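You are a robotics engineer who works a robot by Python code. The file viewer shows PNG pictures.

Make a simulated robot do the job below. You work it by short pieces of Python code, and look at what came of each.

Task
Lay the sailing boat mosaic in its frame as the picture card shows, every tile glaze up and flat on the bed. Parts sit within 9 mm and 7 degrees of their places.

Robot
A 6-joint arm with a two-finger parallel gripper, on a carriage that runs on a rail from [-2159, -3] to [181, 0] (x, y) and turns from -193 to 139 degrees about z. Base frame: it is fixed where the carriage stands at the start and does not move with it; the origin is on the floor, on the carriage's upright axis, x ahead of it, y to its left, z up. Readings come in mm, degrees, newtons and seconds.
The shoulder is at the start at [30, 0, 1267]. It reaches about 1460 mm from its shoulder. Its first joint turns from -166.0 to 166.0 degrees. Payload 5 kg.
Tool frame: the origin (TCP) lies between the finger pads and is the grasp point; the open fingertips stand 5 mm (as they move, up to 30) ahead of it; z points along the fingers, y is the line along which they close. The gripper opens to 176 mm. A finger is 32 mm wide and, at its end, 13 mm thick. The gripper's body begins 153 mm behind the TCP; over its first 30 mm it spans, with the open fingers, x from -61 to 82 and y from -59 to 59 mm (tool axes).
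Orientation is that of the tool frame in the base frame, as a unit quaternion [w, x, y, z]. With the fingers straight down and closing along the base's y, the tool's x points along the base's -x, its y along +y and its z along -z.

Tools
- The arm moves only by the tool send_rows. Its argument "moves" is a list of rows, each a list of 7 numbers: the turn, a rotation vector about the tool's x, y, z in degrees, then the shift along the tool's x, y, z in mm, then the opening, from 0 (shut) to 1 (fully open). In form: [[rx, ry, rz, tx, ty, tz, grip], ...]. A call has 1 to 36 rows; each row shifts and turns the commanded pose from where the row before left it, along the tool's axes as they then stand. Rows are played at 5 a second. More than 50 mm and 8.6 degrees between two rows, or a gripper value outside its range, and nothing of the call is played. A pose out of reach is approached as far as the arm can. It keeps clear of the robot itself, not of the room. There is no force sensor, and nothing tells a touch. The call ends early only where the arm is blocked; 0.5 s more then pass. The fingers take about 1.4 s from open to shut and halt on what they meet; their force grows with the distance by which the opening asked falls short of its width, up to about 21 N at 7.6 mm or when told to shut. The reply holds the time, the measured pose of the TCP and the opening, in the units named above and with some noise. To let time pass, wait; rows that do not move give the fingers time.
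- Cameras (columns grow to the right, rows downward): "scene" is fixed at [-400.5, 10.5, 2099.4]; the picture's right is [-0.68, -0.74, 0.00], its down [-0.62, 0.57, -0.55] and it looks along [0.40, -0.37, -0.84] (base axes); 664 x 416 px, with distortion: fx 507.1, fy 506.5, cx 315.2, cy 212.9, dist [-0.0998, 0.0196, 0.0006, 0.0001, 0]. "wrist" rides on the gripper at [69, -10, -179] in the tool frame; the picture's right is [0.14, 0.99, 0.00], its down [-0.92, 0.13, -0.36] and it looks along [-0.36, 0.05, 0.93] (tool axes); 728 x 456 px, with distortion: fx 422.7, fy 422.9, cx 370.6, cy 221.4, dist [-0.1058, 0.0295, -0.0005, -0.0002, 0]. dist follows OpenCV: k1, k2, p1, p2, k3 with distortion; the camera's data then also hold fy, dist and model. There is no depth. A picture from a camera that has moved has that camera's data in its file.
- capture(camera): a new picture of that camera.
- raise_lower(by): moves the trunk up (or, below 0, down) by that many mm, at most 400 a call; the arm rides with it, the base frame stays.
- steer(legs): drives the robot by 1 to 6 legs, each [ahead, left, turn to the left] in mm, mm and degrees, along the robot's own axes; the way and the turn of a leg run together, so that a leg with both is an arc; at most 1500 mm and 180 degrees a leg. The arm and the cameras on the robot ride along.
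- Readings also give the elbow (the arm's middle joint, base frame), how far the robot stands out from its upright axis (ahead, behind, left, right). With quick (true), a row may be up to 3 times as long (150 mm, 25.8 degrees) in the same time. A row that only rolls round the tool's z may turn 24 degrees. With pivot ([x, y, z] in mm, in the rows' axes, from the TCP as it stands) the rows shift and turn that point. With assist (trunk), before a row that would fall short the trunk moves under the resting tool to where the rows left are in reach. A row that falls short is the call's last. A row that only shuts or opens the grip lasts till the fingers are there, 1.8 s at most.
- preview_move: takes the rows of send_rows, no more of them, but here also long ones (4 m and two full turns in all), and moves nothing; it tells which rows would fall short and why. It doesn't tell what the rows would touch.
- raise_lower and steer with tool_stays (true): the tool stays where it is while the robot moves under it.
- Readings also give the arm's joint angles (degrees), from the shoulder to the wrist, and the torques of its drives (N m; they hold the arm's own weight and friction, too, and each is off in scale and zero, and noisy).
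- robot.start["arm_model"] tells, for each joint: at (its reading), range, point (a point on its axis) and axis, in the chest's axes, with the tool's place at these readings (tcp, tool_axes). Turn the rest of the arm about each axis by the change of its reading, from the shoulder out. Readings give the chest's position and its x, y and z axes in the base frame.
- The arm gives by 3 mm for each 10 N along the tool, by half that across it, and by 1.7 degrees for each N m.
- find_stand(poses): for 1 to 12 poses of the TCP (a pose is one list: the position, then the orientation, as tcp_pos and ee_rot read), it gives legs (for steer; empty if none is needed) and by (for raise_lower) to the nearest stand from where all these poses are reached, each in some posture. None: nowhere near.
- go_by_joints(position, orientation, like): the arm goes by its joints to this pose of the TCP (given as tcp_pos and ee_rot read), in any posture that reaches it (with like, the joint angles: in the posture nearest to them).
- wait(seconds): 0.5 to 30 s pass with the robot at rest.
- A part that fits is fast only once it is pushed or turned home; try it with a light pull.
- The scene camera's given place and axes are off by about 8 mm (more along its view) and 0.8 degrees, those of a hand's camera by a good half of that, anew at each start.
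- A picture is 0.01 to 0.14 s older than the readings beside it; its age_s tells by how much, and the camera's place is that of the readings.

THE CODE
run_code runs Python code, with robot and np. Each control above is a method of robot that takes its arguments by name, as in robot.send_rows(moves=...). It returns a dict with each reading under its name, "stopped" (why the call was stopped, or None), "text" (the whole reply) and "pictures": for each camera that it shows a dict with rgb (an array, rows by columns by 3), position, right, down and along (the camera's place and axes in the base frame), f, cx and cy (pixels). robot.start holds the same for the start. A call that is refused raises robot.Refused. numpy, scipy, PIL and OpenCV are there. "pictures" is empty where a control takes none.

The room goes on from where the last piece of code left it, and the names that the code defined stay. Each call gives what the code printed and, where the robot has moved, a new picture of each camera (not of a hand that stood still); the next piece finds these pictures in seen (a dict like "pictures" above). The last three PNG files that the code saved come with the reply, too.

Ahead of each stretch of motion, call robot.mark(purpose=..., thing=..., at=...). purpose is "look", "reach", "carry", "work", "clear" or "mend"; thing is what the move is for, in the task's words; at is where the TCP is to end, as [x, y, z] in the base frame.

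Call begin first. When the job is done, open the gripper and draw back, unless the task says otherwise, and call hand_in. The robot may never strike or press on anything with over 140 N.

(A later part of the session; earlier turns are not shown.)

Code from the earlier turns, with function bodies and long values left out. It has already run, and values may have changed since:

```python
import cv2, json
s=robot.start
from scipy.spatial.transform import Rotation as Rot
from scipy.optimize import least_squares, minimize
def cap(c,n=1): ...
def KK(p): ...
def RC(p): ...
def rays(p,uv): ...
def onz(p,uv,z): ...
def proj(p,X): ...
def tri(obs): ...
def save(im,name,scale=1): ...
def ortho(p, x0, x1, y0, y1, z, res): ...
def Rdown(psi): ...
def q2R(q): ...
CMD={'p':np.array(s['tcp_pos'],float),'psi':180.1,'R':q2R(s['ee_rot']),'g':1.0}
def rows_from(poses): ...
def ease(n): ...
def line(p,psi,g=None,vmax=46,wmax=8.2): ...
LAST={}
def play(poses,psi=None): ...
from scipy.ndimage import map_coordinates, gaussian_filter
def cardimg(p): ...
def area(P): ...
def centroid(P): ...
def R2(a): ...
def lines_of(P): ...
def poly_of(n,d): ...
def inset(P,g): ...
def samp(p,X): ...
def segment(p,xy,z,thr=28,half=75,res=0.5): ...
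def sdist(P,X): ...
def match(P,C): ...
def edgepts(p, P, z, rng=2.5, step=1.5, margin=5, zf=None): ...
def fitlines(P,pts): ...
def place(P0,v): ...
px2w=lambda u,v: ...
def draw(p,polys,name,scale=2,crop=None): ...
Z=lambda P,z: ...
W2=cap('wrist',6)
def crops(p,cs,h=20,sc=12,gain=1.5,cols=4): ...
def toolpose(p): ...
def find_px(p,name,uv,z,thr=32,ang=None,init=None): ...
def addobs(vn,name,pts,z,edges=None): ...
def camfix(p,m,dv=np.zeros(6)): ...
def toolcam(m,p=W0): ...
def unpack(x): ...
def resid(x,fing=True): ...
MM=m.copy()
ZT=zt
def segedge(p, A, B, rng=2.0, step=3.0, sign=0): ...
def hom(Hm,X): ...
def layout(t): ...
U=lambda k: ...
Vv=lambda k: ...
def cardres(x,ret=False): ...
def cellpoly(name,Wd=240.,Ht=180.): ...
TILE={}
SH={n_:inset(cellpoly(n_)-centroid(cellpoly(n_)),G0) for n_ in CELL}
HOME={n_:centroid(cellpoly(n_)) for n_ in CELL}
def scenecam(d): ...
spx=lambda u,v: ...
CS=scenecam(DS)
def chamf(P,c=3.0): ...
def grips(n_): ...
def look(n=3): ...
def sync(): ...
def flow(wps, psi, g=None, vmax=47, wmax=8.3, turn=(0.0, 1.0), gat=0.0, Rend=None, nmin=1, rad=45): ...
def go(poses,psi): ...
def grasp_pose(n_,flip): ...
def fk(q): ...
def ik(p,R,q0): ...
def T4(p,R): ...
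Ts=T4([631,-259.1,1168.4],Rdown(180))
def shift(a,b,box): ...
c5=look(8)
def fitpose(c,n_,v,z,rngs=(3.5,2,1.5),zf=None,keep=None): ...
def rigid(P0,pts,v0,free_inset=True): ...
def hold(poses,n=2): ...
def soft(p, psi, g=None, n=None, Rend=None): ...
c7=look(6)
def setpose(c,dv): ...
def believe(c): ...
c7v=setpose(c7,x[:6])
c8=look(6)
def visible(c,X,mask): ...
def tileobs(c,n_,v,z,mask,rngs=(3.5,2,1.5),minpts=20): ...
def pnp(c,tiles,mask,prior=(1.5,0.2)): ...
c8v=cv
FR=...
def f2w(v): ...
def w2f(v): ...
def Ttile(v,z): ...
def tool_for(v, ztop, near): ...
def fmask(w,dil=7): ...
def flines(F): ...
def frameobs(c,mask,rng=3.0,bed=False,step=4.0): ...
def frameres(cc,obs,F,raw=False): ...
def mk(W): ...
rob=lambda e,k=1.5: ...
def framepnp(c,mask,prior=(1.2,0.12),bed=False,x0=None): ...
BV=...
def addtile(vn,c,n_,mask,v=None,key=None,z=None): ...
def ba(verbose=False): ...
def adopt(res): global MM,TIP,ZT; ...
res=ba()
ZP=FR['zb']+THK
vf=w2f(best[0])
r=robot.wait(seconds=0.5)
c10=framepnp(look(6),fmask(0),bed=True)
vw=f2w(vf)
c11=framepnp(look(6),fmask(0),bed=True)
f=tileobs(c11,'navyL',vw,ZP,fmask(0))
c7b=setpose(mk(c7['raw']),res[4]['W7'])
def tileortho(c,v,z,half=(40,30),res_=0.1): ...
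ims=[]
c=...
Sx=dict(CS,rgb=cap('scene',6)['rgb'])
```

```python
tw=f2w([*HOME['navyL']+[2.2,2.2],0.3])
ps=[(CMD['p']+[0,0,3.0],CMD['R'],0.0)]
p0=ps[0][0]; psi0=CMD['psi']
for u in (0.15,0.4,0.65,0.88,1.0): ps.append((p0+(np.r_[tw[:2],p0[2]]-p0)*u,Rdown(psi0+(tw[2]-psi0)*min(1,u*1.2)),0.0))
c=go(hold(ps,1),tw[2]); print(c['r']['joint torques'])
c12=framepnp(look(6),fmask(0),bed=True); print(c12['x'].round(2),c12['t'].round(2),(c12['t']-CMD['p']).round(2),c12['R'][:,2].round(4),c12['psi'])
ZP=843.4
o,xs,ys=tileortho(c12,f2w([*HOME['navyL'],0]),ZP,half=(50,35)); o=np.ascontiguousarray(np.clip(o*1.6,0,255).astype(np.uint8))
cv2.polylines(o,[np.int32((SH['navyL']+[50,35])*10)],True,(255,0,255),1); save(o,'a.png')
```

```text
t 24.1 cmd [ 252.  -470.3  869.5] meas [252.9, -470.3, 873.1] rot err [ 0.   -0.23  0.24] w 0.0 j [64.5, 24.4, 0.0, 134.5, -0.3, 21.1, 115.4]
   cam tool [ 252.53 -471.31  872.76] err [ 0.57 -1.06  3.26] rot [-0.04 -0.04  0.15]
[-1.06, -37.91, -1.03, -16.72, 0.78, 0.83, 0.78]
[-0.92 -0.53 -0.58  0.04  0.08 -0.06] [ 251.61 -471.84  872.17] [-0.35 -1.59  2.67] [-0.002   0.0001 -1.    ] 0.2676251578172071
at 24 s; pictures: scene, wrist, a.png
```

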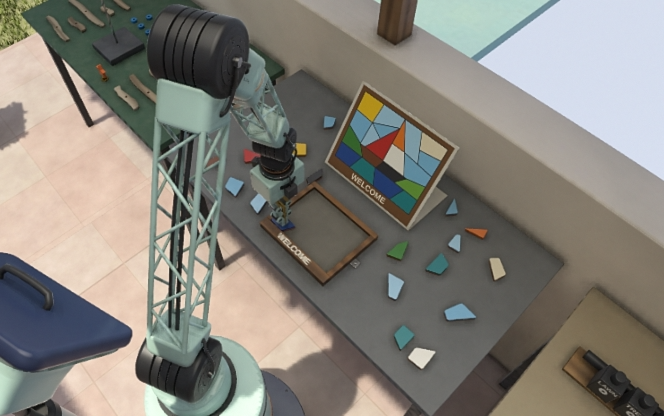

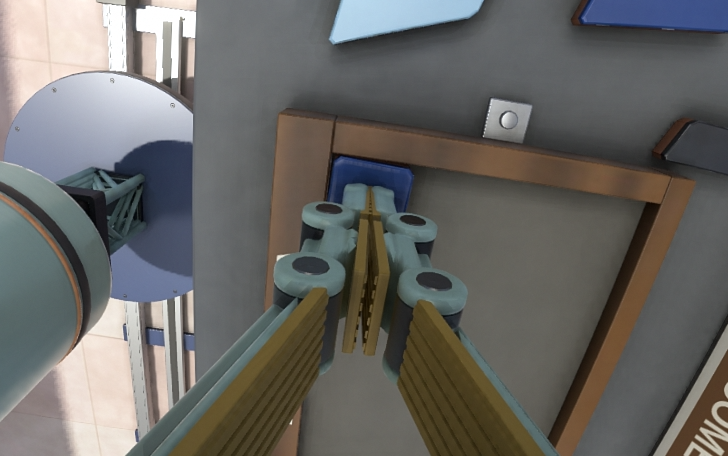

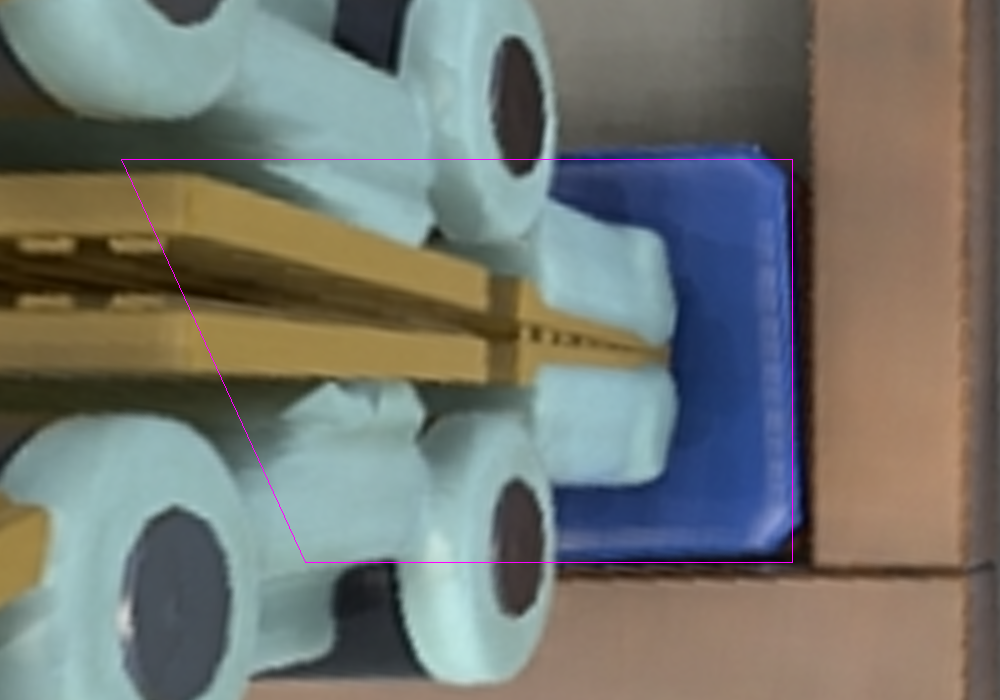

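```python
p0=CMD['p'].copy(); psi0=CMD['psi']
ps=[(p0+np.array([0.6,2.2,0.3])*u,Rdown(psi0+4.5*u),0.0) for u in (0.35,0.75,1.0)]
c=go(hold(ps,1),psi0+4.5); print(c['r']['joint torques'])
c13=framepnp(look(6),fmask(0),bed=True); print(c13['x'].round(2),c13['t'].round(2),(c13['t']-CMD['p']).round(2),c13['R'][:,2].round(4),c13['psi'])
o,xs,ys=tileortho(c13,f2w([*HOME['navyL'],0]),ZP,half=(50,35)); o=np.ascontiguousarray(np.clip(o*1.6,0,255).astype(np.uint8))
cv2.polylines(o,[np.int32((SH['navyL']+[50,35])*10)],True,(255,0,255),1); save(o,'a.png')
```

```text
t 25.0 cmd [ 252.6 -468.1  869.8] meas [254.7, -467.7, 872.2] rot err [-0.35  0.1   0.04] w 0.0 j [64.3, 24.1, 0.0, 135.0, 0.1, 20.5, 110.7]
   cam tool [ 253.71 -469.11  872.84] err [ 1.15 -1.05  3.04] rot [-0.33  0.1   0.02]
[-0.38, -39.38, -1.03, -16.02, 0.22, 1.46, 1.01]
[-0.4   0.35 -0.53 -0.    0.03 -0.12] [ 253.3  -468.75  872.31] [ 0.74 -0.7   2.51] [ 0.0016 -0.0056 -1.    ] 4.831552146835861
at 25 s; pictures: scene, wrist, a.png
```

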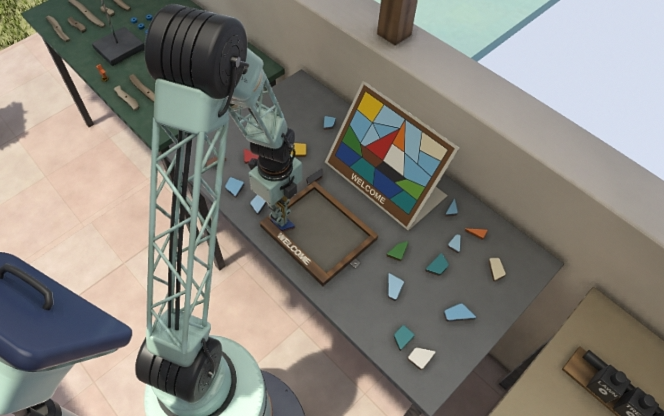

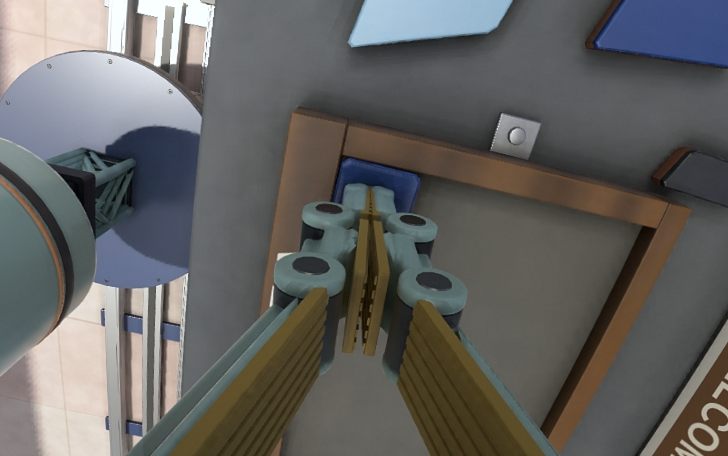

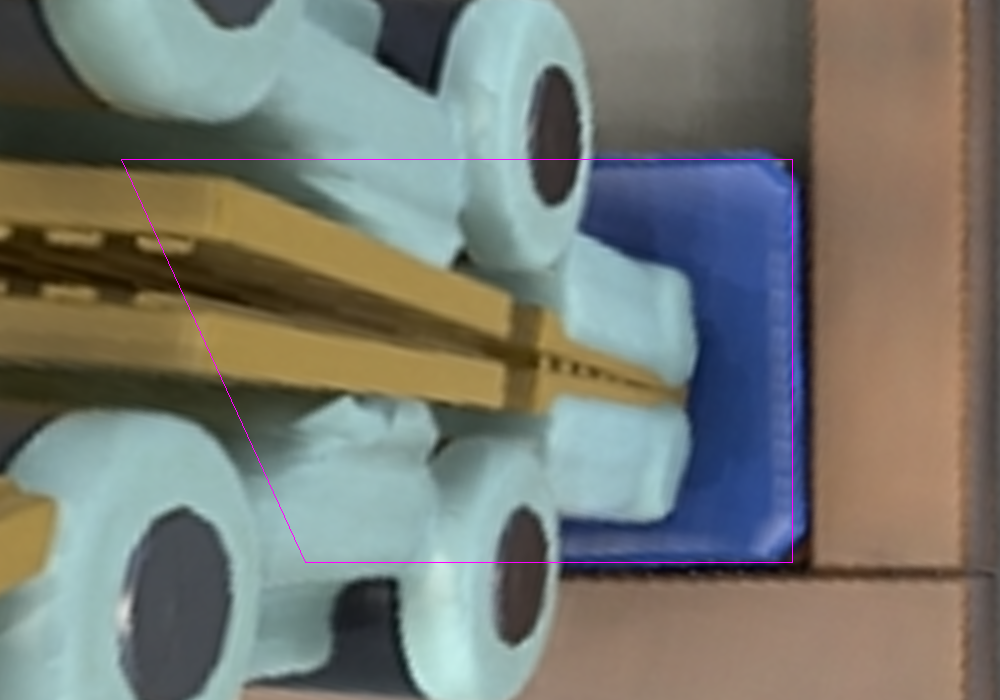

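```python
DONE=['navyL']; PLACED={'navyL':np.array([*HOME['navyL']+[0.7,-0.15],-0.7])}; THK=13.; TIPC=30.5
gx,gt=np.meshgrid(np.linspace(-22,343,38),np.linspace(0,1,32)); CARD=np.c_[gx.ravel(),-740-147*gt.ravel(),818+273*gt.ravel()]
def clearance(poses,w=60):
    best=(1e9,None)
    for i,(p,R,g) in enumerate(poses):
        Q=(CARD-p)@R
        for nm,lo,hi in(('tip',(-35,-w/2-15,-5),(35,w/2+15,40)),('fing',(-22,-w/2-42,-153),(22,w/2+42,-5)),('body',(-61,-62,-290),(100,62,-153)),('wrist',(-75,-75,-430),(75,75,-290))):
            d=np.linalg.norm(np.maximum(np.maximum(np.array(lo)-Q,Q-np.array(hi)),0),axis=1).min()
            if d<best[0]: best=(round(d,1),nm,i)
    return best
def flowe(wps,psi,g=None,turn=(0.0,1.0),gat=0.0,Rend=None,rad=45,vmax=46,wmax=8.2,end=(7,18),start=(14,30)):
    # like flow, with a gentle start and a gentle end (first and last steps limited in length)
    P=[CMD['p']]+[np.array(w,float) for w in wps]; pts=[P[0]]
    for i in range(1,len(P)-1):
        a,b,c=P[i-1],P[i],P[i+1]; la,lc=np.linalg.norm(a-b),np.linalg.norm(c-b)
        ra=min(rad,la*(0.5 if i>1 else 0.6)); rc=min(rad*1.5,lc*(0.5 if i<len(P)-2 else 0.9)); A=b+(a-b)/la*ra; Cc=b+(c-b)/lc*rc
        pts+=[(1-u)**2*A+2*u*(1-u)*b+u*u*Cc for u in np.linspace(0,1,12)]
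    pts.append(P[-1]); pts=np.array(pts); sl=np.r_[0,np.cumsum(np.linalg.norm(np.diff(pts,axis=0),axis=1))]; L=sl[-1]
    g0=CMD['g']; g=g0 if g is None else g; psi0=CMD['psi']
    tilt0=Rot.from_matrix(Rdown(psi0).T@CMD['R']).as_rotvec(); tilt1=np.zeros(3) if Rend is None else Rot.from_matrix(Rdown(psi).T@Rend).as_rotvec()
    for n in range(5,120):
        cap_=np.full(n,vmax,float); cap_[:len(start)]=start; cap_[n-len(end):]=end[::-1]
        if cap_.sum()<L: continue
        lo,hi=0,vmax
        for _ in range(30):
            mid=(lo+hi)/2
            if np.minimum(cap_,mid*np.r_[0.5,0.85,np.ones(n-4),0.75,0.35]).sum()<L: lo=mid
            else: hi=mid
        st=np.minimum(cap_,hi*np.r_[0.5,0.85,np.ones(n-4),0.75,0.35])
        if st.sum()<L-0.01: continue
        e=np.cumsum(st)/st.sum(); wv=np.r_[0.0 if turn[0]>0 else 0.5,0.5 if turn[0]>0 else 1,np.ones(n-4),0.6,0.2 if turn[1]>=1 else 0]; k=np.cumsum(wv)/wv.sum()
        poses=[(np.array([np.interp(u*L,sl,pts[:,j]) for j in range(3)]),Rdown(psi0+(psi-psi0)*kk)@Rot.from_rotvec(tilt0+(tilt1-tilt0)*kk).as_matrix(),g if u>=gat else g0) for u,kk in zip(e,k)]
        rw=np.array(rows_from(poses))
        if np.linalg.norm(rw[:,:3],axis=1).max()<=wmax and np.linalg.norm(rw[:,3:6],axis=1).max()<=49: return poses
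def near(psi,ref): return ref+(psi-ref+90)%180-90
n_='tealM'; xy,psi=grasp_pose(n_,0); psi=near(psi,90); print(xy,psi)
# the command stands 2.5 mm under the touching tips
CMD['p']=c13['t']-[0.3,-0.5,2.5]
zh=ZT+TIPC+16
ps=hold(flowe([CMD['p']+[0,0,45],(*xy,zh+25),(*xy,zh)],psi,g=58/176,gat=0.1,turn=(0.1,0.9)),1); print(len(ps),clearance(ps))
robot.mark(purpose='reach',thing='teal trapezoid tile',at=[*map(float,xy),853.])
c=go(ps,psi); c14=look(6); c14['w']=c['w']
f=tileobs(c14,n_,TILE[n_],ZT,fmask(58),rngs=(6,3,1.5)); print(f[0],f[2:],len(f[1]))
draw(c14,[Z(place(SH[k],TILE[k] if k!=n_ else f[0]),ZT) for k in ('tealM','palesm','greenD','orange','cream','bluetri')],'a.png',2)
```

```text
[-162.30121341 -712.43556047] 92.02465762051372
15 (np.float64(54.7), 'tip', 9)
t 28.3 cmd [-162.3 -712.4  877.5] meas [-161.3, -708.8, 875.9] rot err [-0.16 -0.16  0.08] w 57.5 j [105.1, 35.5, 0.0, 107.3, 0.4, 37.2, -17.2]
   cam tool [-160.33 -709.43  876.11] err [ 1.97  3.   -1.41] rot [-0.19 -0.07  0.21]
[-157.00530702 -707.77369123  272.0399926    -0.09635665] ([-0.03, 0.15, -0.35, 0.33], np.float64(0.39757919610674136)) 112
at 28 s; pictures: scene, wrist, a.png
```

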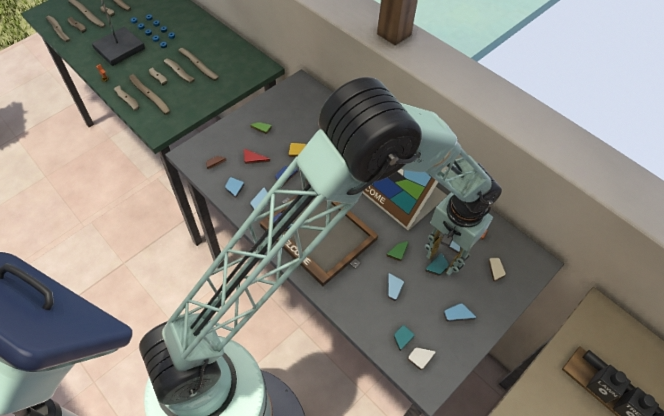

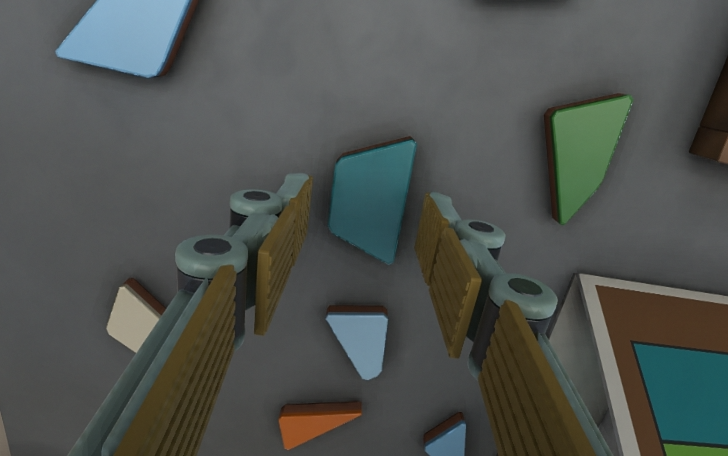

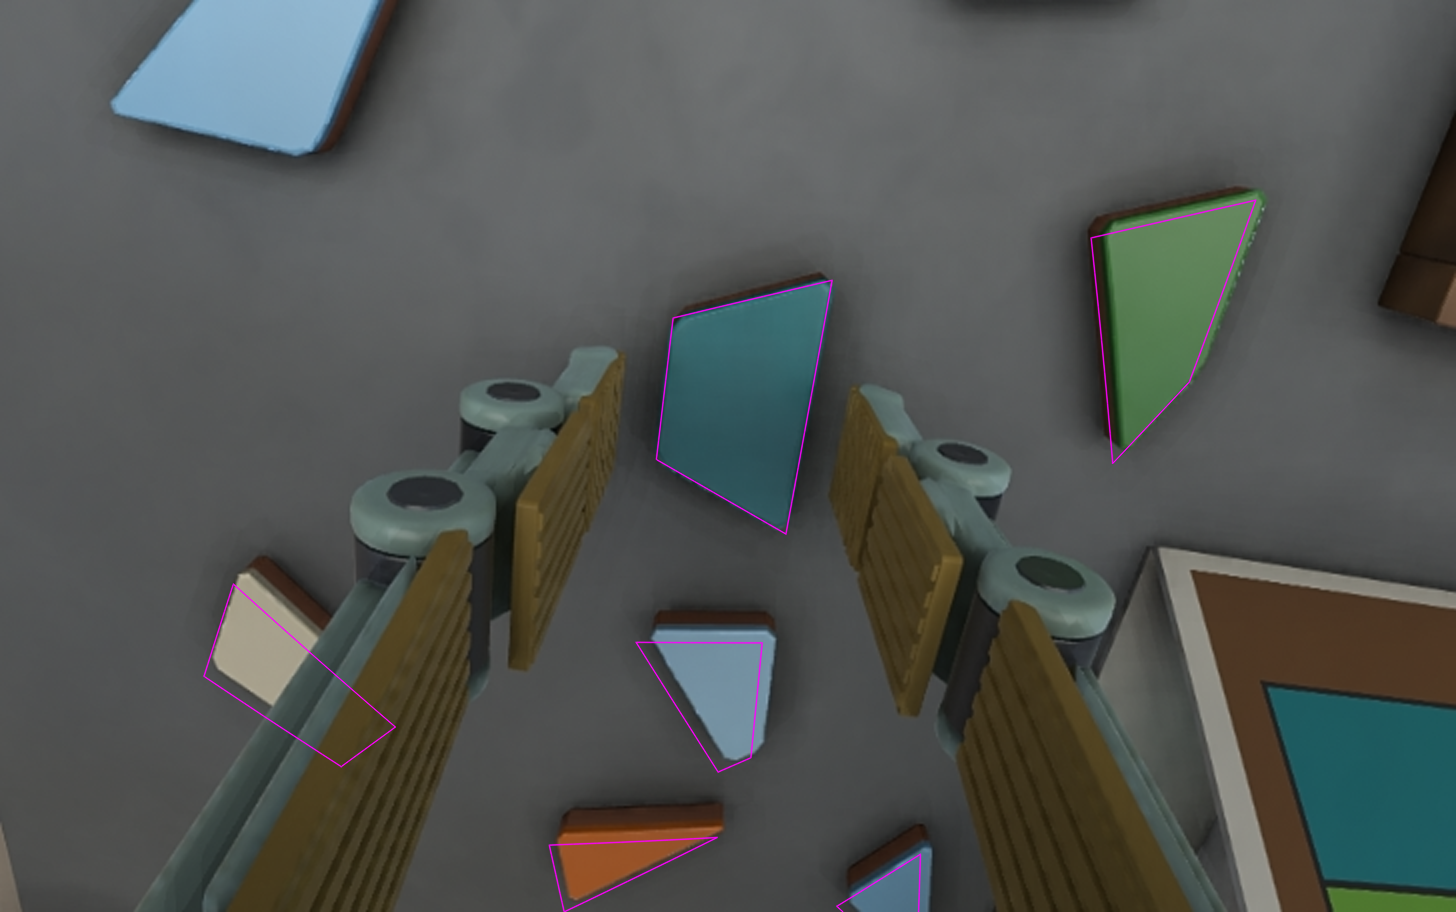

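```python
def refind(c,n_,v,z,mask,search=((0,0),),angs=(0,)):
    best=None
    for d in search:
        for a in angs:
            f=tileobs(c,n_,np.array(v[:3])+[d[0],d[1],a],z,mask,rngs=(4,2.5,1.5))
            if f is not None and (best is None or len(f[1])/(0.15+f[3])>len(best[1])/(0.15+best[3])): best=f
    return best
old={k:v.copy() for k,v in TILE.items()}; upd=[]
for k in ('tealM','palesm','greenD','orange','blueR','cream','bluetri'):
    f=refind(c14,k,TILE[k],ZT,fmask(58),search=((3,5),(4,7),(3,3)))
    if f: print(k,f[0].round(2),(f[0][:3]-TILE[k]).round(1),len(f[1]),f[2]); TILE[k]=f[0][:3].copy(); upd.append(k)
for k in ('paletop','tealR','white'): TILE[k][:2]+=[3,3]
n_='tealM'; xy,psi=grasp_pose(n_,0); psi=near(psi,90); believe(c14)
ps=soft((*xy,ZT+TIPC-8.3),psi,n=4); ps=hold(ps,1); ps+=[(ps[-1][0],ps[-1][1],0.0)]
c=go(ps,psi); c15=look(6); c15['w']=c['w']
x,l,co=pnp(c15,{k:TILE[k] for k in('palesm','greenD','blueR','orange')},fmask(41)); c15=setpose(c15,x[:6]); print(x.round(2),l,c15['t'].round(2),(c15['t']-CMD['p']).round(2),c15['R'][:,2].round(4))
f=fitpose(c15,n_,TILE[n_],ZT); print(f[0],f[2:],len(f[1]))
HAND={'n':n_,'T':np.linalg.inv(T4(c15['t'],c15['R']))@Ttile(f[0],ZT)}; print(HAND['T'].round(3))
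save(crops(c15['raw'],[(366,215)],h=80,sc=6,cols=1,gain=1.5),'a.png')
```

```text
tealM [-156.98 -707.74  272.17   -0.08] [3.3 4.6 0.1] 111 [0.01, 0.12, -0.28, 0.31]
palesm [-146.06 -802.03  218.7    -0.34] [ 3.   4.8 -0.6] 82 [0.12, -0.03, -0.01, -0.01]
greenD [ -46.94 -658.74  113.82    0.12] [ 2.1  3.5 -0.3] 104 [0.03, 0.05, -0.09, 0.01]
orange [-170.83 -883.14  103.66   -0.38] [ 2.2  5.7 -0.4] 93 [-0.01, -0.02, 0.01]
blueR [-290.58 -633.27  236.18   -0.42] [ 3.7  4.9 -0.9] 72 [-0.33, 0.04, None, 0.03, 0.02]
cream [-282.78 -824.07  138.41   -0.53] [ 3.1  5.7 -0.4] 49 [0.03, None, -0.01, -0.01]
bluetri [ -63.08 -892.56   81.77   -0.43] [ 2.3  5.2 -0.1] 41 [0.03, -0.01, -0.03]
t 30.6 cmd [-159.  -707.8  853.2] meas [-159.0, -708.5, 852.5] rot err [-0.16 -0.   -0.1 ] w 40.9 j [105.1, 37.1, 0.0, 108.0, 0.3, 34.9, -17.7]
   cam tool [-159.55 -709.51  852.91] err [-0.5  -1.69 -0.32] rot [-0.25  0.03 -0.15]
[-1.66  1.25 -0.23 -0.21 -0.05 -0.01 -0.3   0.01 -0.31 -0.44] ['palesm', 'greenD', 'blueR', 'orange'] [-161.22 -708.26  852.68] [-2.17 -0.44 -0.55] [ 0.0052 -0.0029 -1.    ]
[-159.2845003  -707.95809379  272.80716267   -0.04761178] ([-0.08, 0.11, -0.66, 0.46], np.float64(0.4994435864610888)) 111
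[[-1.     0.009 -0.003  0.292]
 [ 0.009  1.     0.005  1.832]
 [ 0.003  0.005 -1.    21.66 ]
 [ 0.     0.     0.     1.   ]]
at 31 s; pictures: scene, wrist, a.png
```

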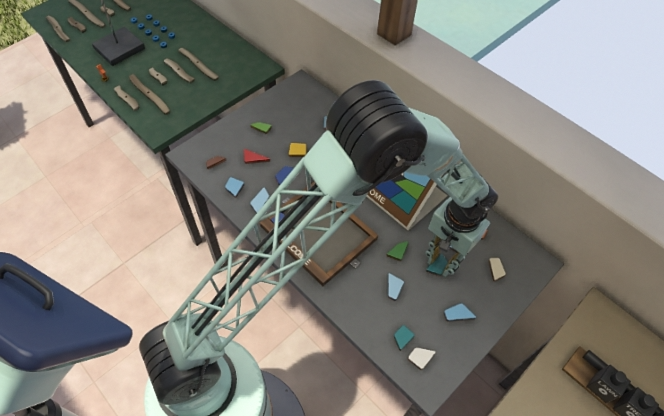

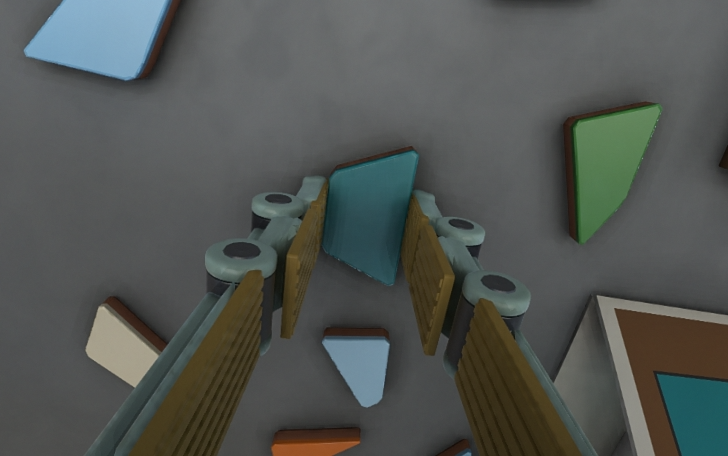

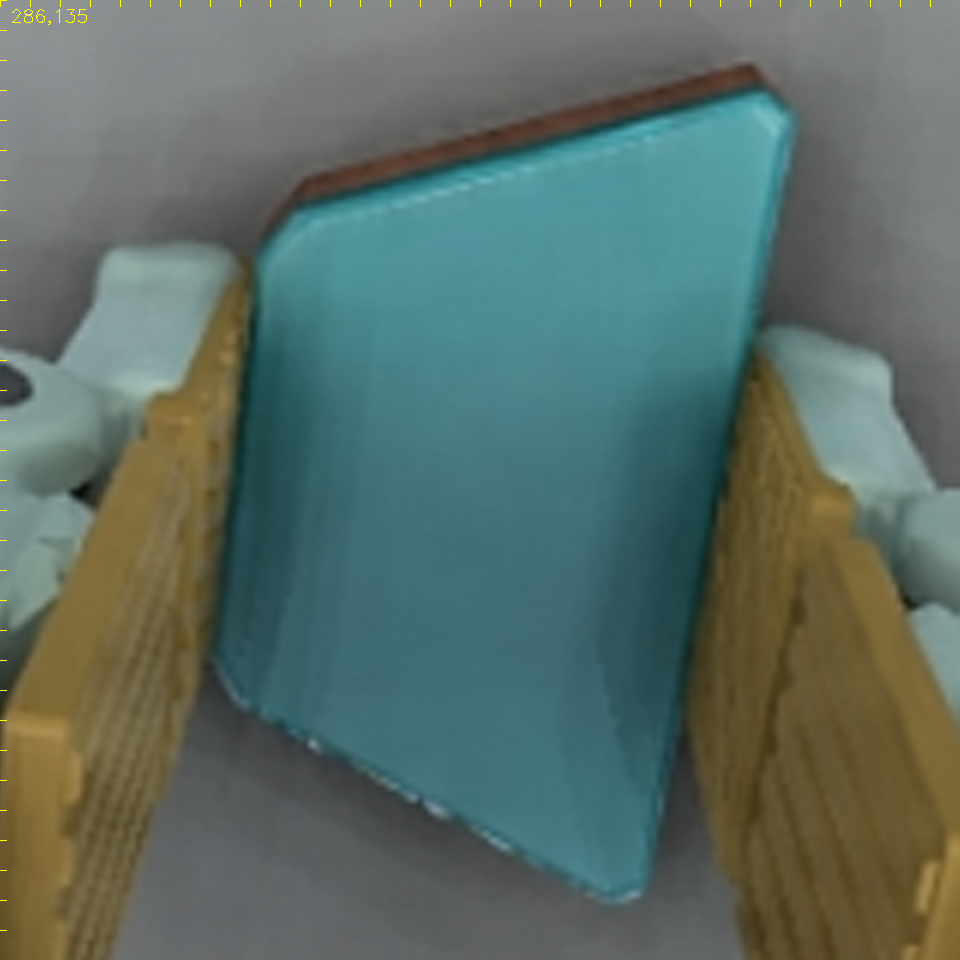

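```python
believe(c15)
robot.mark(purpose='carry',thing='teal trapezoid tile',at=[*map(float,f2w([*HOME['tealM'],0])[:2]),873.])
c=go(soft(CMD['p']+[0,0,20],CMD['psi'],n=3),CMD['psi']); a=look(6); print(a['t'],c['w'])
r=robot.wait(seconds=2.0); b=look(6); print(r['grip_width'])
def tool_tile_fit(c,n_,T,dz=0):
    # in-hand fit on the plane of the tile's top, in a mirrored tool frame so that the outline keeps its handedness
    tc=toolcam(MM,c['raw']); Ti=np.linalg.inv(T); cc=dict(tc,position=Ti[:3,:3]@tc['position']+Ti[:3,3],right=Ti[:3,:3]@tc['right'],down=Ti[:3,:3]@tc['down'],along=Ti[:3,:3]@tc['along'])
    return cc,fitpose(cc,n_,[0,0,0],dz)
for c_ in (c15,a,b):
    cc,f=tool_tile_fit(c_,n_,HAND['T']); print(f[0].round(2),f[2])
save(np.hstack([crops(q['raw'],[(370,215)],h=75,sc=3,cols=1,gain=1.5) for q in(c15,a,b)]),'a.png')
print(shift(c15['raw'],a['raw'],(345,145,410,180)),shift(a['raw'],b['raw'],(345,145,410,180)),shift(a['raw'],b['raw'],(335,255,398,290)))
```

```text
t 31.8 cmd [-161.2 -708.3  872.7] meas [-159.3, -709.2, 870.1] rot err [0.23 0.41 0.04] w 40.9 j [104.9, 35.9, 0.0, 107.3, -0.4, 37.0, -16.8]
   cam tool [-159.73 -709.66  871.07] err [ 1.48 -1.4  -1.6 ] rot [0.19 0.33 0.15]
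[-159.73377089 -709.66460624  871.07359909] 40.9
40.9
[-0.03  0.03 -0.03 -0.02] [-0.11, 0.14, -0.6, 0.52]
[-0.2  -0.04 -0.57  0.15] [-0.07, 0.13, -0.52, 0.57]
[-0.2  -0.   -0.43  0.16] [-0.09, 0.16, -0.49, 0.46]
[-2.6040025  0.6522   ] [-0.55878115  0.1519513 ] [-0.02571433 -0.08161777]
at 34 s; pictures: scene, wrist, a.png
```

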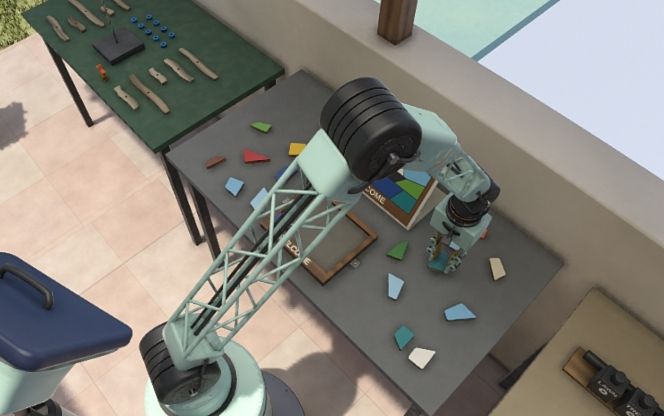

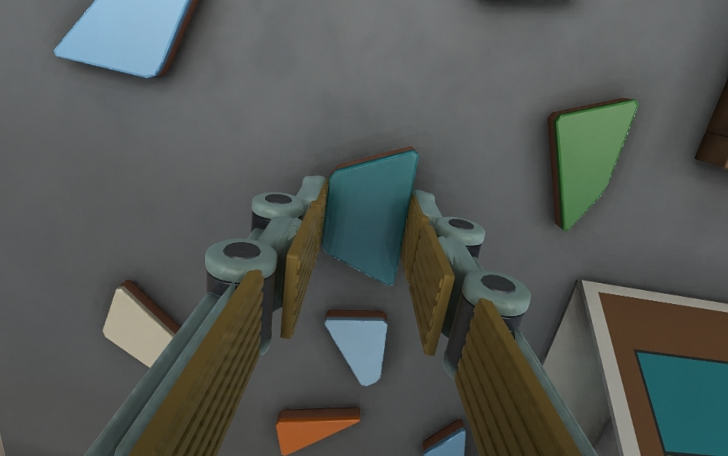

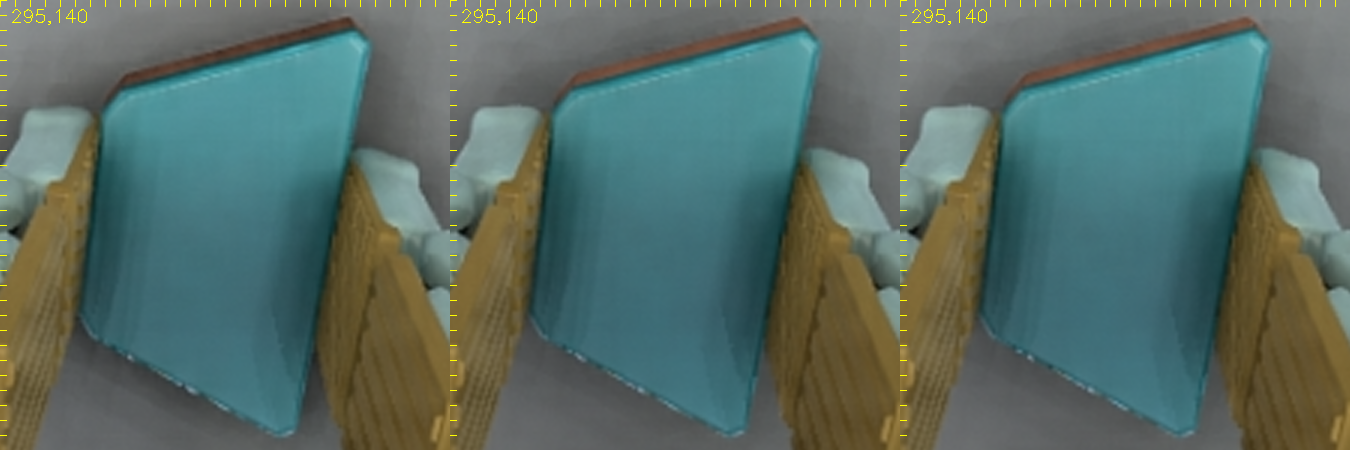

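```python
inv=np.linalg.inv; TT=lambda c:T4(c['t'],c['R'])
def step(Tcmd,bel,tgt): return Tcmd@inv(bel)@tgt
T1=step(Ts,T4(s['tcp_pos'],q2R(s['ee_rot'])),T4([135,-560,990],Rdown(82)))
T3=step(T1,T4(*toolpose(W2)),T4([662.822,-566.455,910],Rdown(36.26)))
T4a=step(T3,TT(c5),T4([661.017,-566.176,856.2],Rdown(34.969)))
T5a=step(T4a,TT(c7v),T4([661.017,-566.176,856.5],Rdown(34.969)))
T6=step(T5a,TT(c8v),T4([244.614,-475.356,891.664],Rdown(0.375)))
T8=step(T6,TT(c10),T4([242.087,-476.593,866.5],Rdown(-7.193)))
T8b=step(T6,TT(c10),T4([252.56,-468.06,869.8],Rdown(4.97)))
T9=step(T8b,T4(c13['t']-[0.3,-0.5,2.5],Rdown(4.97)),T4([-162.301,-712.436,877.526],Rdown(92.025)))
T10=step(T9,TT(c14),T4([-159.05,-707.82,853.23],Rdown(92.17)))
T11=step(T10,TT(c15),T4(c15['t']+[0,0,20],Rdown(c15['psi'])))
cv=lambda vn:setpose(mk(BV[vn][0]),res[4][vn])
xb,_,_=pnp(b,{k:TILE[k] for k in('palesm','greenD','blueR','orange')},fmask(41)); bv_=setpose(b,xb[:6])
data=[('W0',Ts,cv('W0')),('5',T3,cv('W5')),('7',T4a,cv('W7')),('8',T5a,cv('W8')),('9',T6,cv('W9')),('10',T6,c10),('14',T9,c14),('15',T10,c15),('b',T11,bv_)]
def errs(x,data):
    A=T4(x[:3],Rot.from_rotvec(np.radians(x[3:])).as_matrix()); out=[]
    for nm,T,c_ in data:
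        T=A@T; out.append(np.r_[c_['t']-T[:3,3],np.degrees(Rot.from_matrix(c_['R']@T[:3,:3].T).as_rotvec())])
    return np.array(out)
print(errs(np.zeros(6),data).round(2))
o=least_squares(lambda x:(errs(x,data)/[1,1,1,.15,.15,.15]).ravel(),np.zeros(6)); print(o.x.round(2)); print(errs(o.x,data).round(2))
```

```text
[[-0.1  -1.06  1.28  0.02 -0.03 -0.07]
 [-0.51 -5.37  1.14  0.08 -0.1  -0.02]
 [-0.44 -2.44  0.24  0.25 -0.11  0.24]
 [-0.2  -1.93  0.51  0.03  0.03  0.06]
 [-1.14 -1.73 -0.43 -0.04  0.17  0.23]
 [-1.23 -1.45  0.21 -0.06  0.19  0.24]
 [ 2.15 -0.4   0.43 -0.12  0.    0.04]
 [-0.02 -0.89 -0.13 -0.29 -0.29  0.17]
 [ 0.79 -1.21 -0.73 -0.11 -0.04  0.14]]
[ 0.5  -2.19 -0.13 -0.02 -0.04  0.01]
[[ 0.23  0.62  0.84  0.04  0.02 -0.08]
 [-0.44 -3.61  0.58  0.1  -0.05 -0.03]
 [-0.41 -0.66 -0.32  0.27 -0.07  0.23]
 [-0.16 -0.15 -0.05  0.05  0.08  0.05]
 [-1.06  0.12 -0.65 -0.03  0.21  0.22]
 [-1.15  0.39 -0.01 -0.05  0.23  0.23]
 [ 2.18  1.53  0.44 -0.1   0.04  0.03]
 [-0.01  1.05 -0.12 -0.27 -0.25  0.16]
 [ 0.81  0.71 -0.72 -0.09 -0.    0.13]]
at 34 s; pictures: none, as the robot has not moved
```

```python
CMD['p']=T11[:3,3].copy(); CMD['R']=T11[:3,:3].copy(); CMD['psi']=np.degrees(np.arctan2(T11[1,0],T11[0,0]))
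OFF=np.array([-0.8,-1.5,-0.1]); OPSI=0.17
TS={n_:chamf(inset(SH[n_],-0.3),3.0) for n_ in SH}
def gap(P,Q):
    n,d=lines_of(P); a=((Q@n.T)-d).min(0).max(); n,d=lines_of(Q); return max(a,((P@n.T)-d).min(0).max())
def gaps(n_,v,placed=None,lim=8):
    placed=PLACED if placed is None else placed
    P=place(TS[n_],v); w,h=FR['W']/2-FR['bv'],FR['H']/2-FR['bv']
    g={'wL':w-P[:,0].max(),'wR':w+P[:,0].min(),'wN':h-P[:,1].max(),'wF':h+P[:,1].min()}
    for k,u in placed.items():
        if k!=n_ and np.linalg.norm(u[:2]-v[:2])<110: g[k]=gap(P,place(TS[k],u))
    return {k:round(float(x),2) for k,x in g.items() if x<lim} if lim else g
def seat(n_,d,gmin=0.0,placed=None,lim=5.0,wa=0.6):
    # pose pushed along d until it touches; the turn stays small
    h=np.r_[HOME[n_],0]; d=np.array(d,float)/max(np.linalg.norm(d),1e-9); ks=[k for k,x in gaps(n_,h,placed,None).items() if x<14]
    con=lambda x:np.array([gaps(n_,h+x,placed,None).get(k,20) for k in ks])-gmin
    o=minimize(lambda x:-d@x[:2]+0.04*x[:2]@x[:2]+wa*x[2]**2,np.zeros(3),constraints=[{'type':'ineq','fun':con}],bounds=[(-lim,lim),(-lim,lim),(-3,3)],method='SLSQP')
    return h+o.x
def entry(n_,v,want=2.5,placed=None):
    # nearest pose to v with the most clearance, up to 'want'
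    ks=[k for k,x in gaps(n_,v,placed,None).items() if x<16]
    con=lambda x:np.array([gaps(n_,v+x[:3],placed,None).get(k,20) for k in ks])-x[3]
    o=minimize(lambda x:-x[3]+0.01*x[:2]@x[:2]+0.1*x[2]**2,np.zeros(4),constraints=[{'type':'ineq','fun':con}],bounds=[(-8,8),(-8,8),(-3,3),(-3,want)],method='SLSQP')
    return v+o.x[:3],o.x[3]
def heldmask(c,w):
    m_=fmask(w).astype(np.uint8); n_=HAND['n']
    if n_:
        tc=toolcam(MM,c['raw']); P=np.r_[Z(inset(SH[n_],-1.5),0),Z(inset(SH[n_],-1.5),-THK)]@HAND['T'][:3,:3].T+HAND['T'][:3,3]
        cv2.fillConvexPoly(m_,cv2.convexHull(np.int32(proj(tc,P))),1)
    return m_>0
def inhand(c):
    cc,f=tool_tile_fit(c,HAND['n'],HAND['T']); HAND['T']=HAND['T']@Ttile(f[0],0); return f
def heldpose(c):
    T=TT(c)@HAND['T']; return w2f([T[0,3],T[1,3],np.degrees(np.arctan2(T[1,0],T[0,0]))]),T[2,3]
def rel(n_,v): return (np.array(v[:3])-[*HOME[n_],0]).round(2)
LOG=[]
def frameview(w,tag='',upd=True,n=6):
    c0=look(n); mask=heldmask(c0,w); c=framepnp(c0,mask); c['w']=w; c['mask']=mask
    e=c['t']-CMD['p']; er=np.degrees(Rot.from_matrix(c['R']@CMD['R'].T).as_rotvec()); c['e']=e; c['er']=er; LOG.append((tag,c,CMD['p'].copy(),CMD['R'].copy()))
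    print(tag,'pose',c['t'].round(2),'minus cmd',e.round(2),er.round(2),'corr',c['x'].round(2),'sd',c['sd'][:3].round(2),{k:len(v) for k,v in c['fobs'].items()})
    return c
def seeplaced(c,upd=True,only=None):
    for k,u in PLACED.items():
        if only is not None and k not in only: continue
        f=tileobs(c,k,f2w(u),ZP,c['mask'],rngs=(2,1.2))
        if f is None: continue
        print('  ',k,rel(k,w2f(f[0])),'was',rel(k,u),'ins %.2f'%f[0][3],len(f[1]),f[2],'rms %.2f'%f[3])
def showframe(c,name='a.png',box=None,res_=0.2,extra=(),gain=1.4,outl=True):
    x0,x1,y0,y1=box or (-135,135,-105,105); xs=np.arange(x1,x0,-res_); ys=np.arange(y0,y1,res_); X,Y=np.meshgrid(xs,ys)
    uv=proj(c,Z(place(np.c_[X.ravel(),Y.ravel()],[*FR['c'],FR['a']]),ZP)).astype(np.float32)
    o=cv2.remap(c['rgb'].astype(np.float32),uv[:,0].reshape(X.shape),uv[:,1].reshape(X.shape),cv2.INTER_CUBIC); o=np.ascontiguousarray(np.clip(o*gain,0,255).astype(np.uint8))
    for P,col in ([(place(TS[k],u),(255,0,255)) for k,u in PLACED.items()] if outl else [])+list(extra):
        cv2.polylines(o,[np.int32(np.c_[(x1-P[:,0])/res_,(P[:,1]-y0)/res_]*16)],True,col,1,cv2.LINE_AA,4)
    save(o,name)
def carry(n_,d,ref,via=(),lift=True,hgap=4.0,want=2.5,Rrel=None):
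    sv=seat(n_,d); ev,cl=entry(n_,sv,want); print('seat',rel(n_,sv),gaps(n_,sv),'entry',rel(n_,ev),round(cl,2))
    p,psi=tool_for(f2w(ev),ZP+THK+hgap,ref); p=p-OFF; psi-=OPSI; zt=p[2]+22
    robot.mark(purpose='carry',thing=NAME[n_],at=[float(p[0]),float(p[1]),float(p[2]-hgap-4)])
    ps=flowe([(*CMD['p'][:2],zt+4),*[(*q,zt+4) for q in via],(p[0],p[1],p[2]+22),p+[0,0,7]],psi,turn=(0.1 if lift else 0,0.9),end=(12,26))
    ps+=[(p+[0,0,z],ps[-1][1],0.0) for z in (2.5,0.5,0,0)]
    print(len(ps),'card clearance',clearance(ps,45)); assert clearance(ps,45)[0]>12
    r=play(ps,psi); w=r['grip_width']
    c=frameview(w,n_+' hover'); f=inhand(c); print('  in hand',f[0].round(2),f[2],len(f[1])); v,z=heldpose(c); print('  held',rel(n_,v),'top',round(z,2),gaps(n_,v)); seeplaced(c)
    return c
NAME=dict(yellow='yellow sun tile',paletop='pale blue top tile',bluetri='blue triangle tile',palesm='small pale blue tile',blueL='blue left sky tile',red='red sail tile',orange='orange sail tile',white='white sail tile',paletall='tall pale blue tile',cream='cream corner tile',bluesm='small blue sky tile',blueR='blue right sky tile',greenD='dark green tile',brown='brown hull tile',black='black hull tile',greenL='light green tile',navyL='dark blue corner tile',tealM='teal trapezoid tile',navyM='dark blue trapezoid tile',tealR='teal corner tile')
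inhand(b)
c=carry('tealM',(1,1.3),180,lift=False)
showframe(c,box=(-60,135,-10,110),res_=0.15)
```

```text
seat [ 1.74  0.6  -0.  ] {'wN': -0.0, 'navyL': 0.0} entry [-2.15 -1.9  -0.  ] 2.5
17 card clearance (np.float64(77.4), 'tip', 2)
t 37.3 cmd [ 189.4 -471.7  882.2] meas [190.7, -470.8, 883.5] rot err [0.   0.11 0.05] w 40.9 j [71.1, 22.2, 0.0, 136.8, -0.3, 21.0, -70.7]
tealM hover pose [ 188.57 -471.76  882.21] minus cmd [-0.82 -0.08  0.05] [-0.1   0.14  0.05] corr [-3.06 -0.25 -1.85 -0.06  0.1   0.16] sd [0.28 0.12 0.23] {'iL': 25, 'iN': 25, 'iF': 43, 'oL': 32, 'oN': 28, 'oF': 43}
  in hand [-0.18  0.25 -0.26  0.49] [-0.15, 0.57, -0.22, 0.1] 109
  held [-2.39 -0.27 -0.38] top 860.55 {'wN': 0.64, 'navyL': 3.44}
   navyL [ 0.27  0.34 -1.3 ] was [ 0.7  -0.15 -0.7 ] ins 0.77 82 [-0.01, None, -0.02, -0.03] rms 0.17
at 37 s; pictures: scene, wrist, a.png
```

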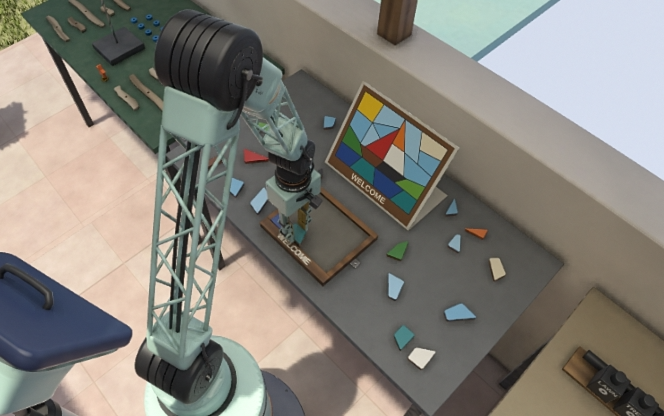

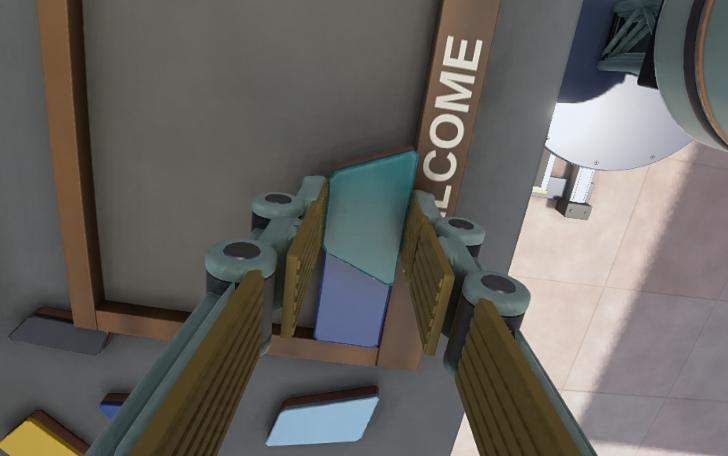

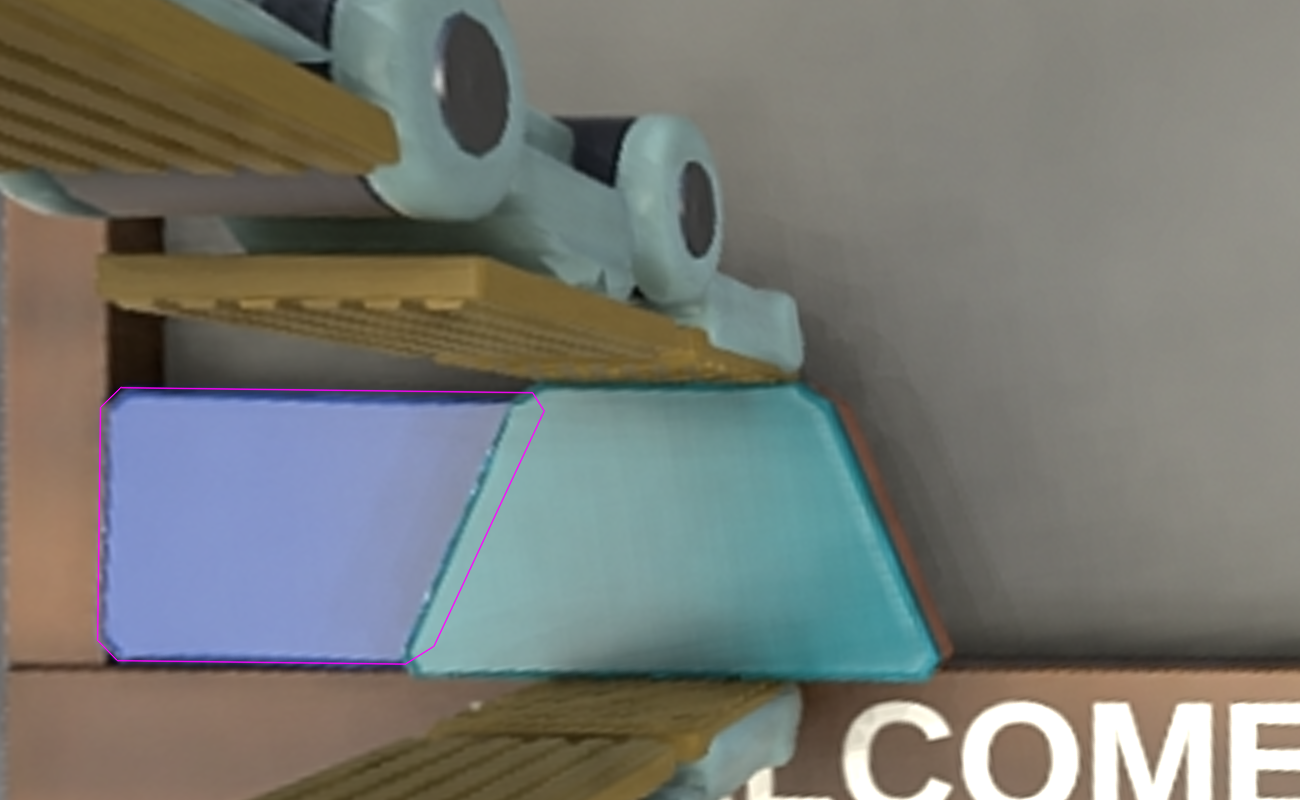

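```python
PLACED['navyL']=np.array([*HOME['navyL']+[0.5,0.15],-1.0])
def cmd_for(c,v,ztcp):
    # command that brings the held tile to v (frame coords), given the arm's present error
    v0,_=heldpose(c); dpsi=v[2]-v0[2]; Rz=Rot.from_euler('z',dpsi,degrees=True).as_matrix()
    tw=f2w(v); off=Rz@c['R']@HAND['T'][:3,3]
    return np.r_[tw[:2]-off[:2],ztcp]-c['e'],Rz@CMD['R'],CMD['psi']+dpsi
def insert(c,d,ztcp,over=0.3,want=2.0,sv=None,ev=None,slide=True):
    n_=HAND['n']; sv=seat(n_,d) if sv is None else sv
    if ev is None: ev,cl=entry(n_,sv,want)
    d=np.array(d,float)/max(np.linalg.norm(d),1e-9); fv=sv+np.r_[d*over,0]; z0=c['t'][2]; v0,_=heldpose(c); ps=[]
    steps=[(v0+(ev-v0)*0.8,z0+(ztcp-z0)*0.15),(ev,z0+(ztcp-z0)*0.5),(ev,z0+(ztcp-z0)*0.88)]
    steps+=[(ev+(fv-ev)*0.4,ztcp),(ev+(fv-ev)*0.85,ztcp),(fv,ztcp)] if slide else [(ev,ztcp)]
    for v,z in steps: p,R,psi=cmd_for(c,v,z); ps.append((p,R,CMD['g']))
    print('seat',rel(n_,sv),'entry',rel(n_,ev),gaps(n_,ev)); r=play(hold(ps,1),psi); print('   torques',r['joint torques'])
    c=frameview(r['grip_width'],n_+' in'); f=inhand(c); print('  in hand',f[0].round(2),f[2],len(f[1])); v,z=heldpose(c); print('  held',rel(n_,v),'top',round(z,2),gaps(n_,v)); seeplaced(c)
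    return c
def around(n_,m=55): h=HOME[n_]; return (h[0]-m*1.3,h[0]+m*1.3,h[1]-m*0.9,h[1]+m*0.9)
print(LAST['joint torques'])
c=insert(c,(1,1.3),873.2)
showframe(c,box=around('tealM'),res_=0.12)
```

```text
[0.03, -40.85, -0.71, -18.76, 0.33, 0.81, 0.67]
seat [1.22 0.6  0.  ] entry [-1.88 -1.4  -0.  ] {'wN': 2.0, 'navyL': 2.0}
t 38.8 cmd [ 193.2 -470.6  873.1] meas [192.6, -471.0, 873.8] rot err [-0.12  0.23 -0.03] w 40.9 j [70.8, 23.2, 0.0, 136.9, -0.4, 20.0, -70.9]
   torques [-0.82, -39.56, -1.52, -18.19, 0.56, 0.35, 0.77]
tealM in pose [ 190.93 -472.05  873.17] minus cmd [-2.26 -1.49  0.02] [-0.05  0.2   0.22] corr [-1.54  0.71 -1.86 -0.05  0.05  0.1 ] sd [0.27 0.1  0.22] {'iL': 26, 'iN': 26, 'iF': 41, 'oL': 32, 'oN': 27, 'oF': 43}
  in hand [0.04 0.   0.04 0.5 ] [-0.15, 0.59, -0.21, 0.09] 109
  held [-0.03 -0.55  0.21] top 851.51 {'wN': 1.02, 'navyL': 0.64}
   navyL [ 0.28  0.36 -1.22] was [ 0.5   0.15 -1.  ] ins 0.76 83 [-0.03, None, -0.03, 0.01] rms 0.18
at 39 s; pictures: scene, wrist, a.png
```

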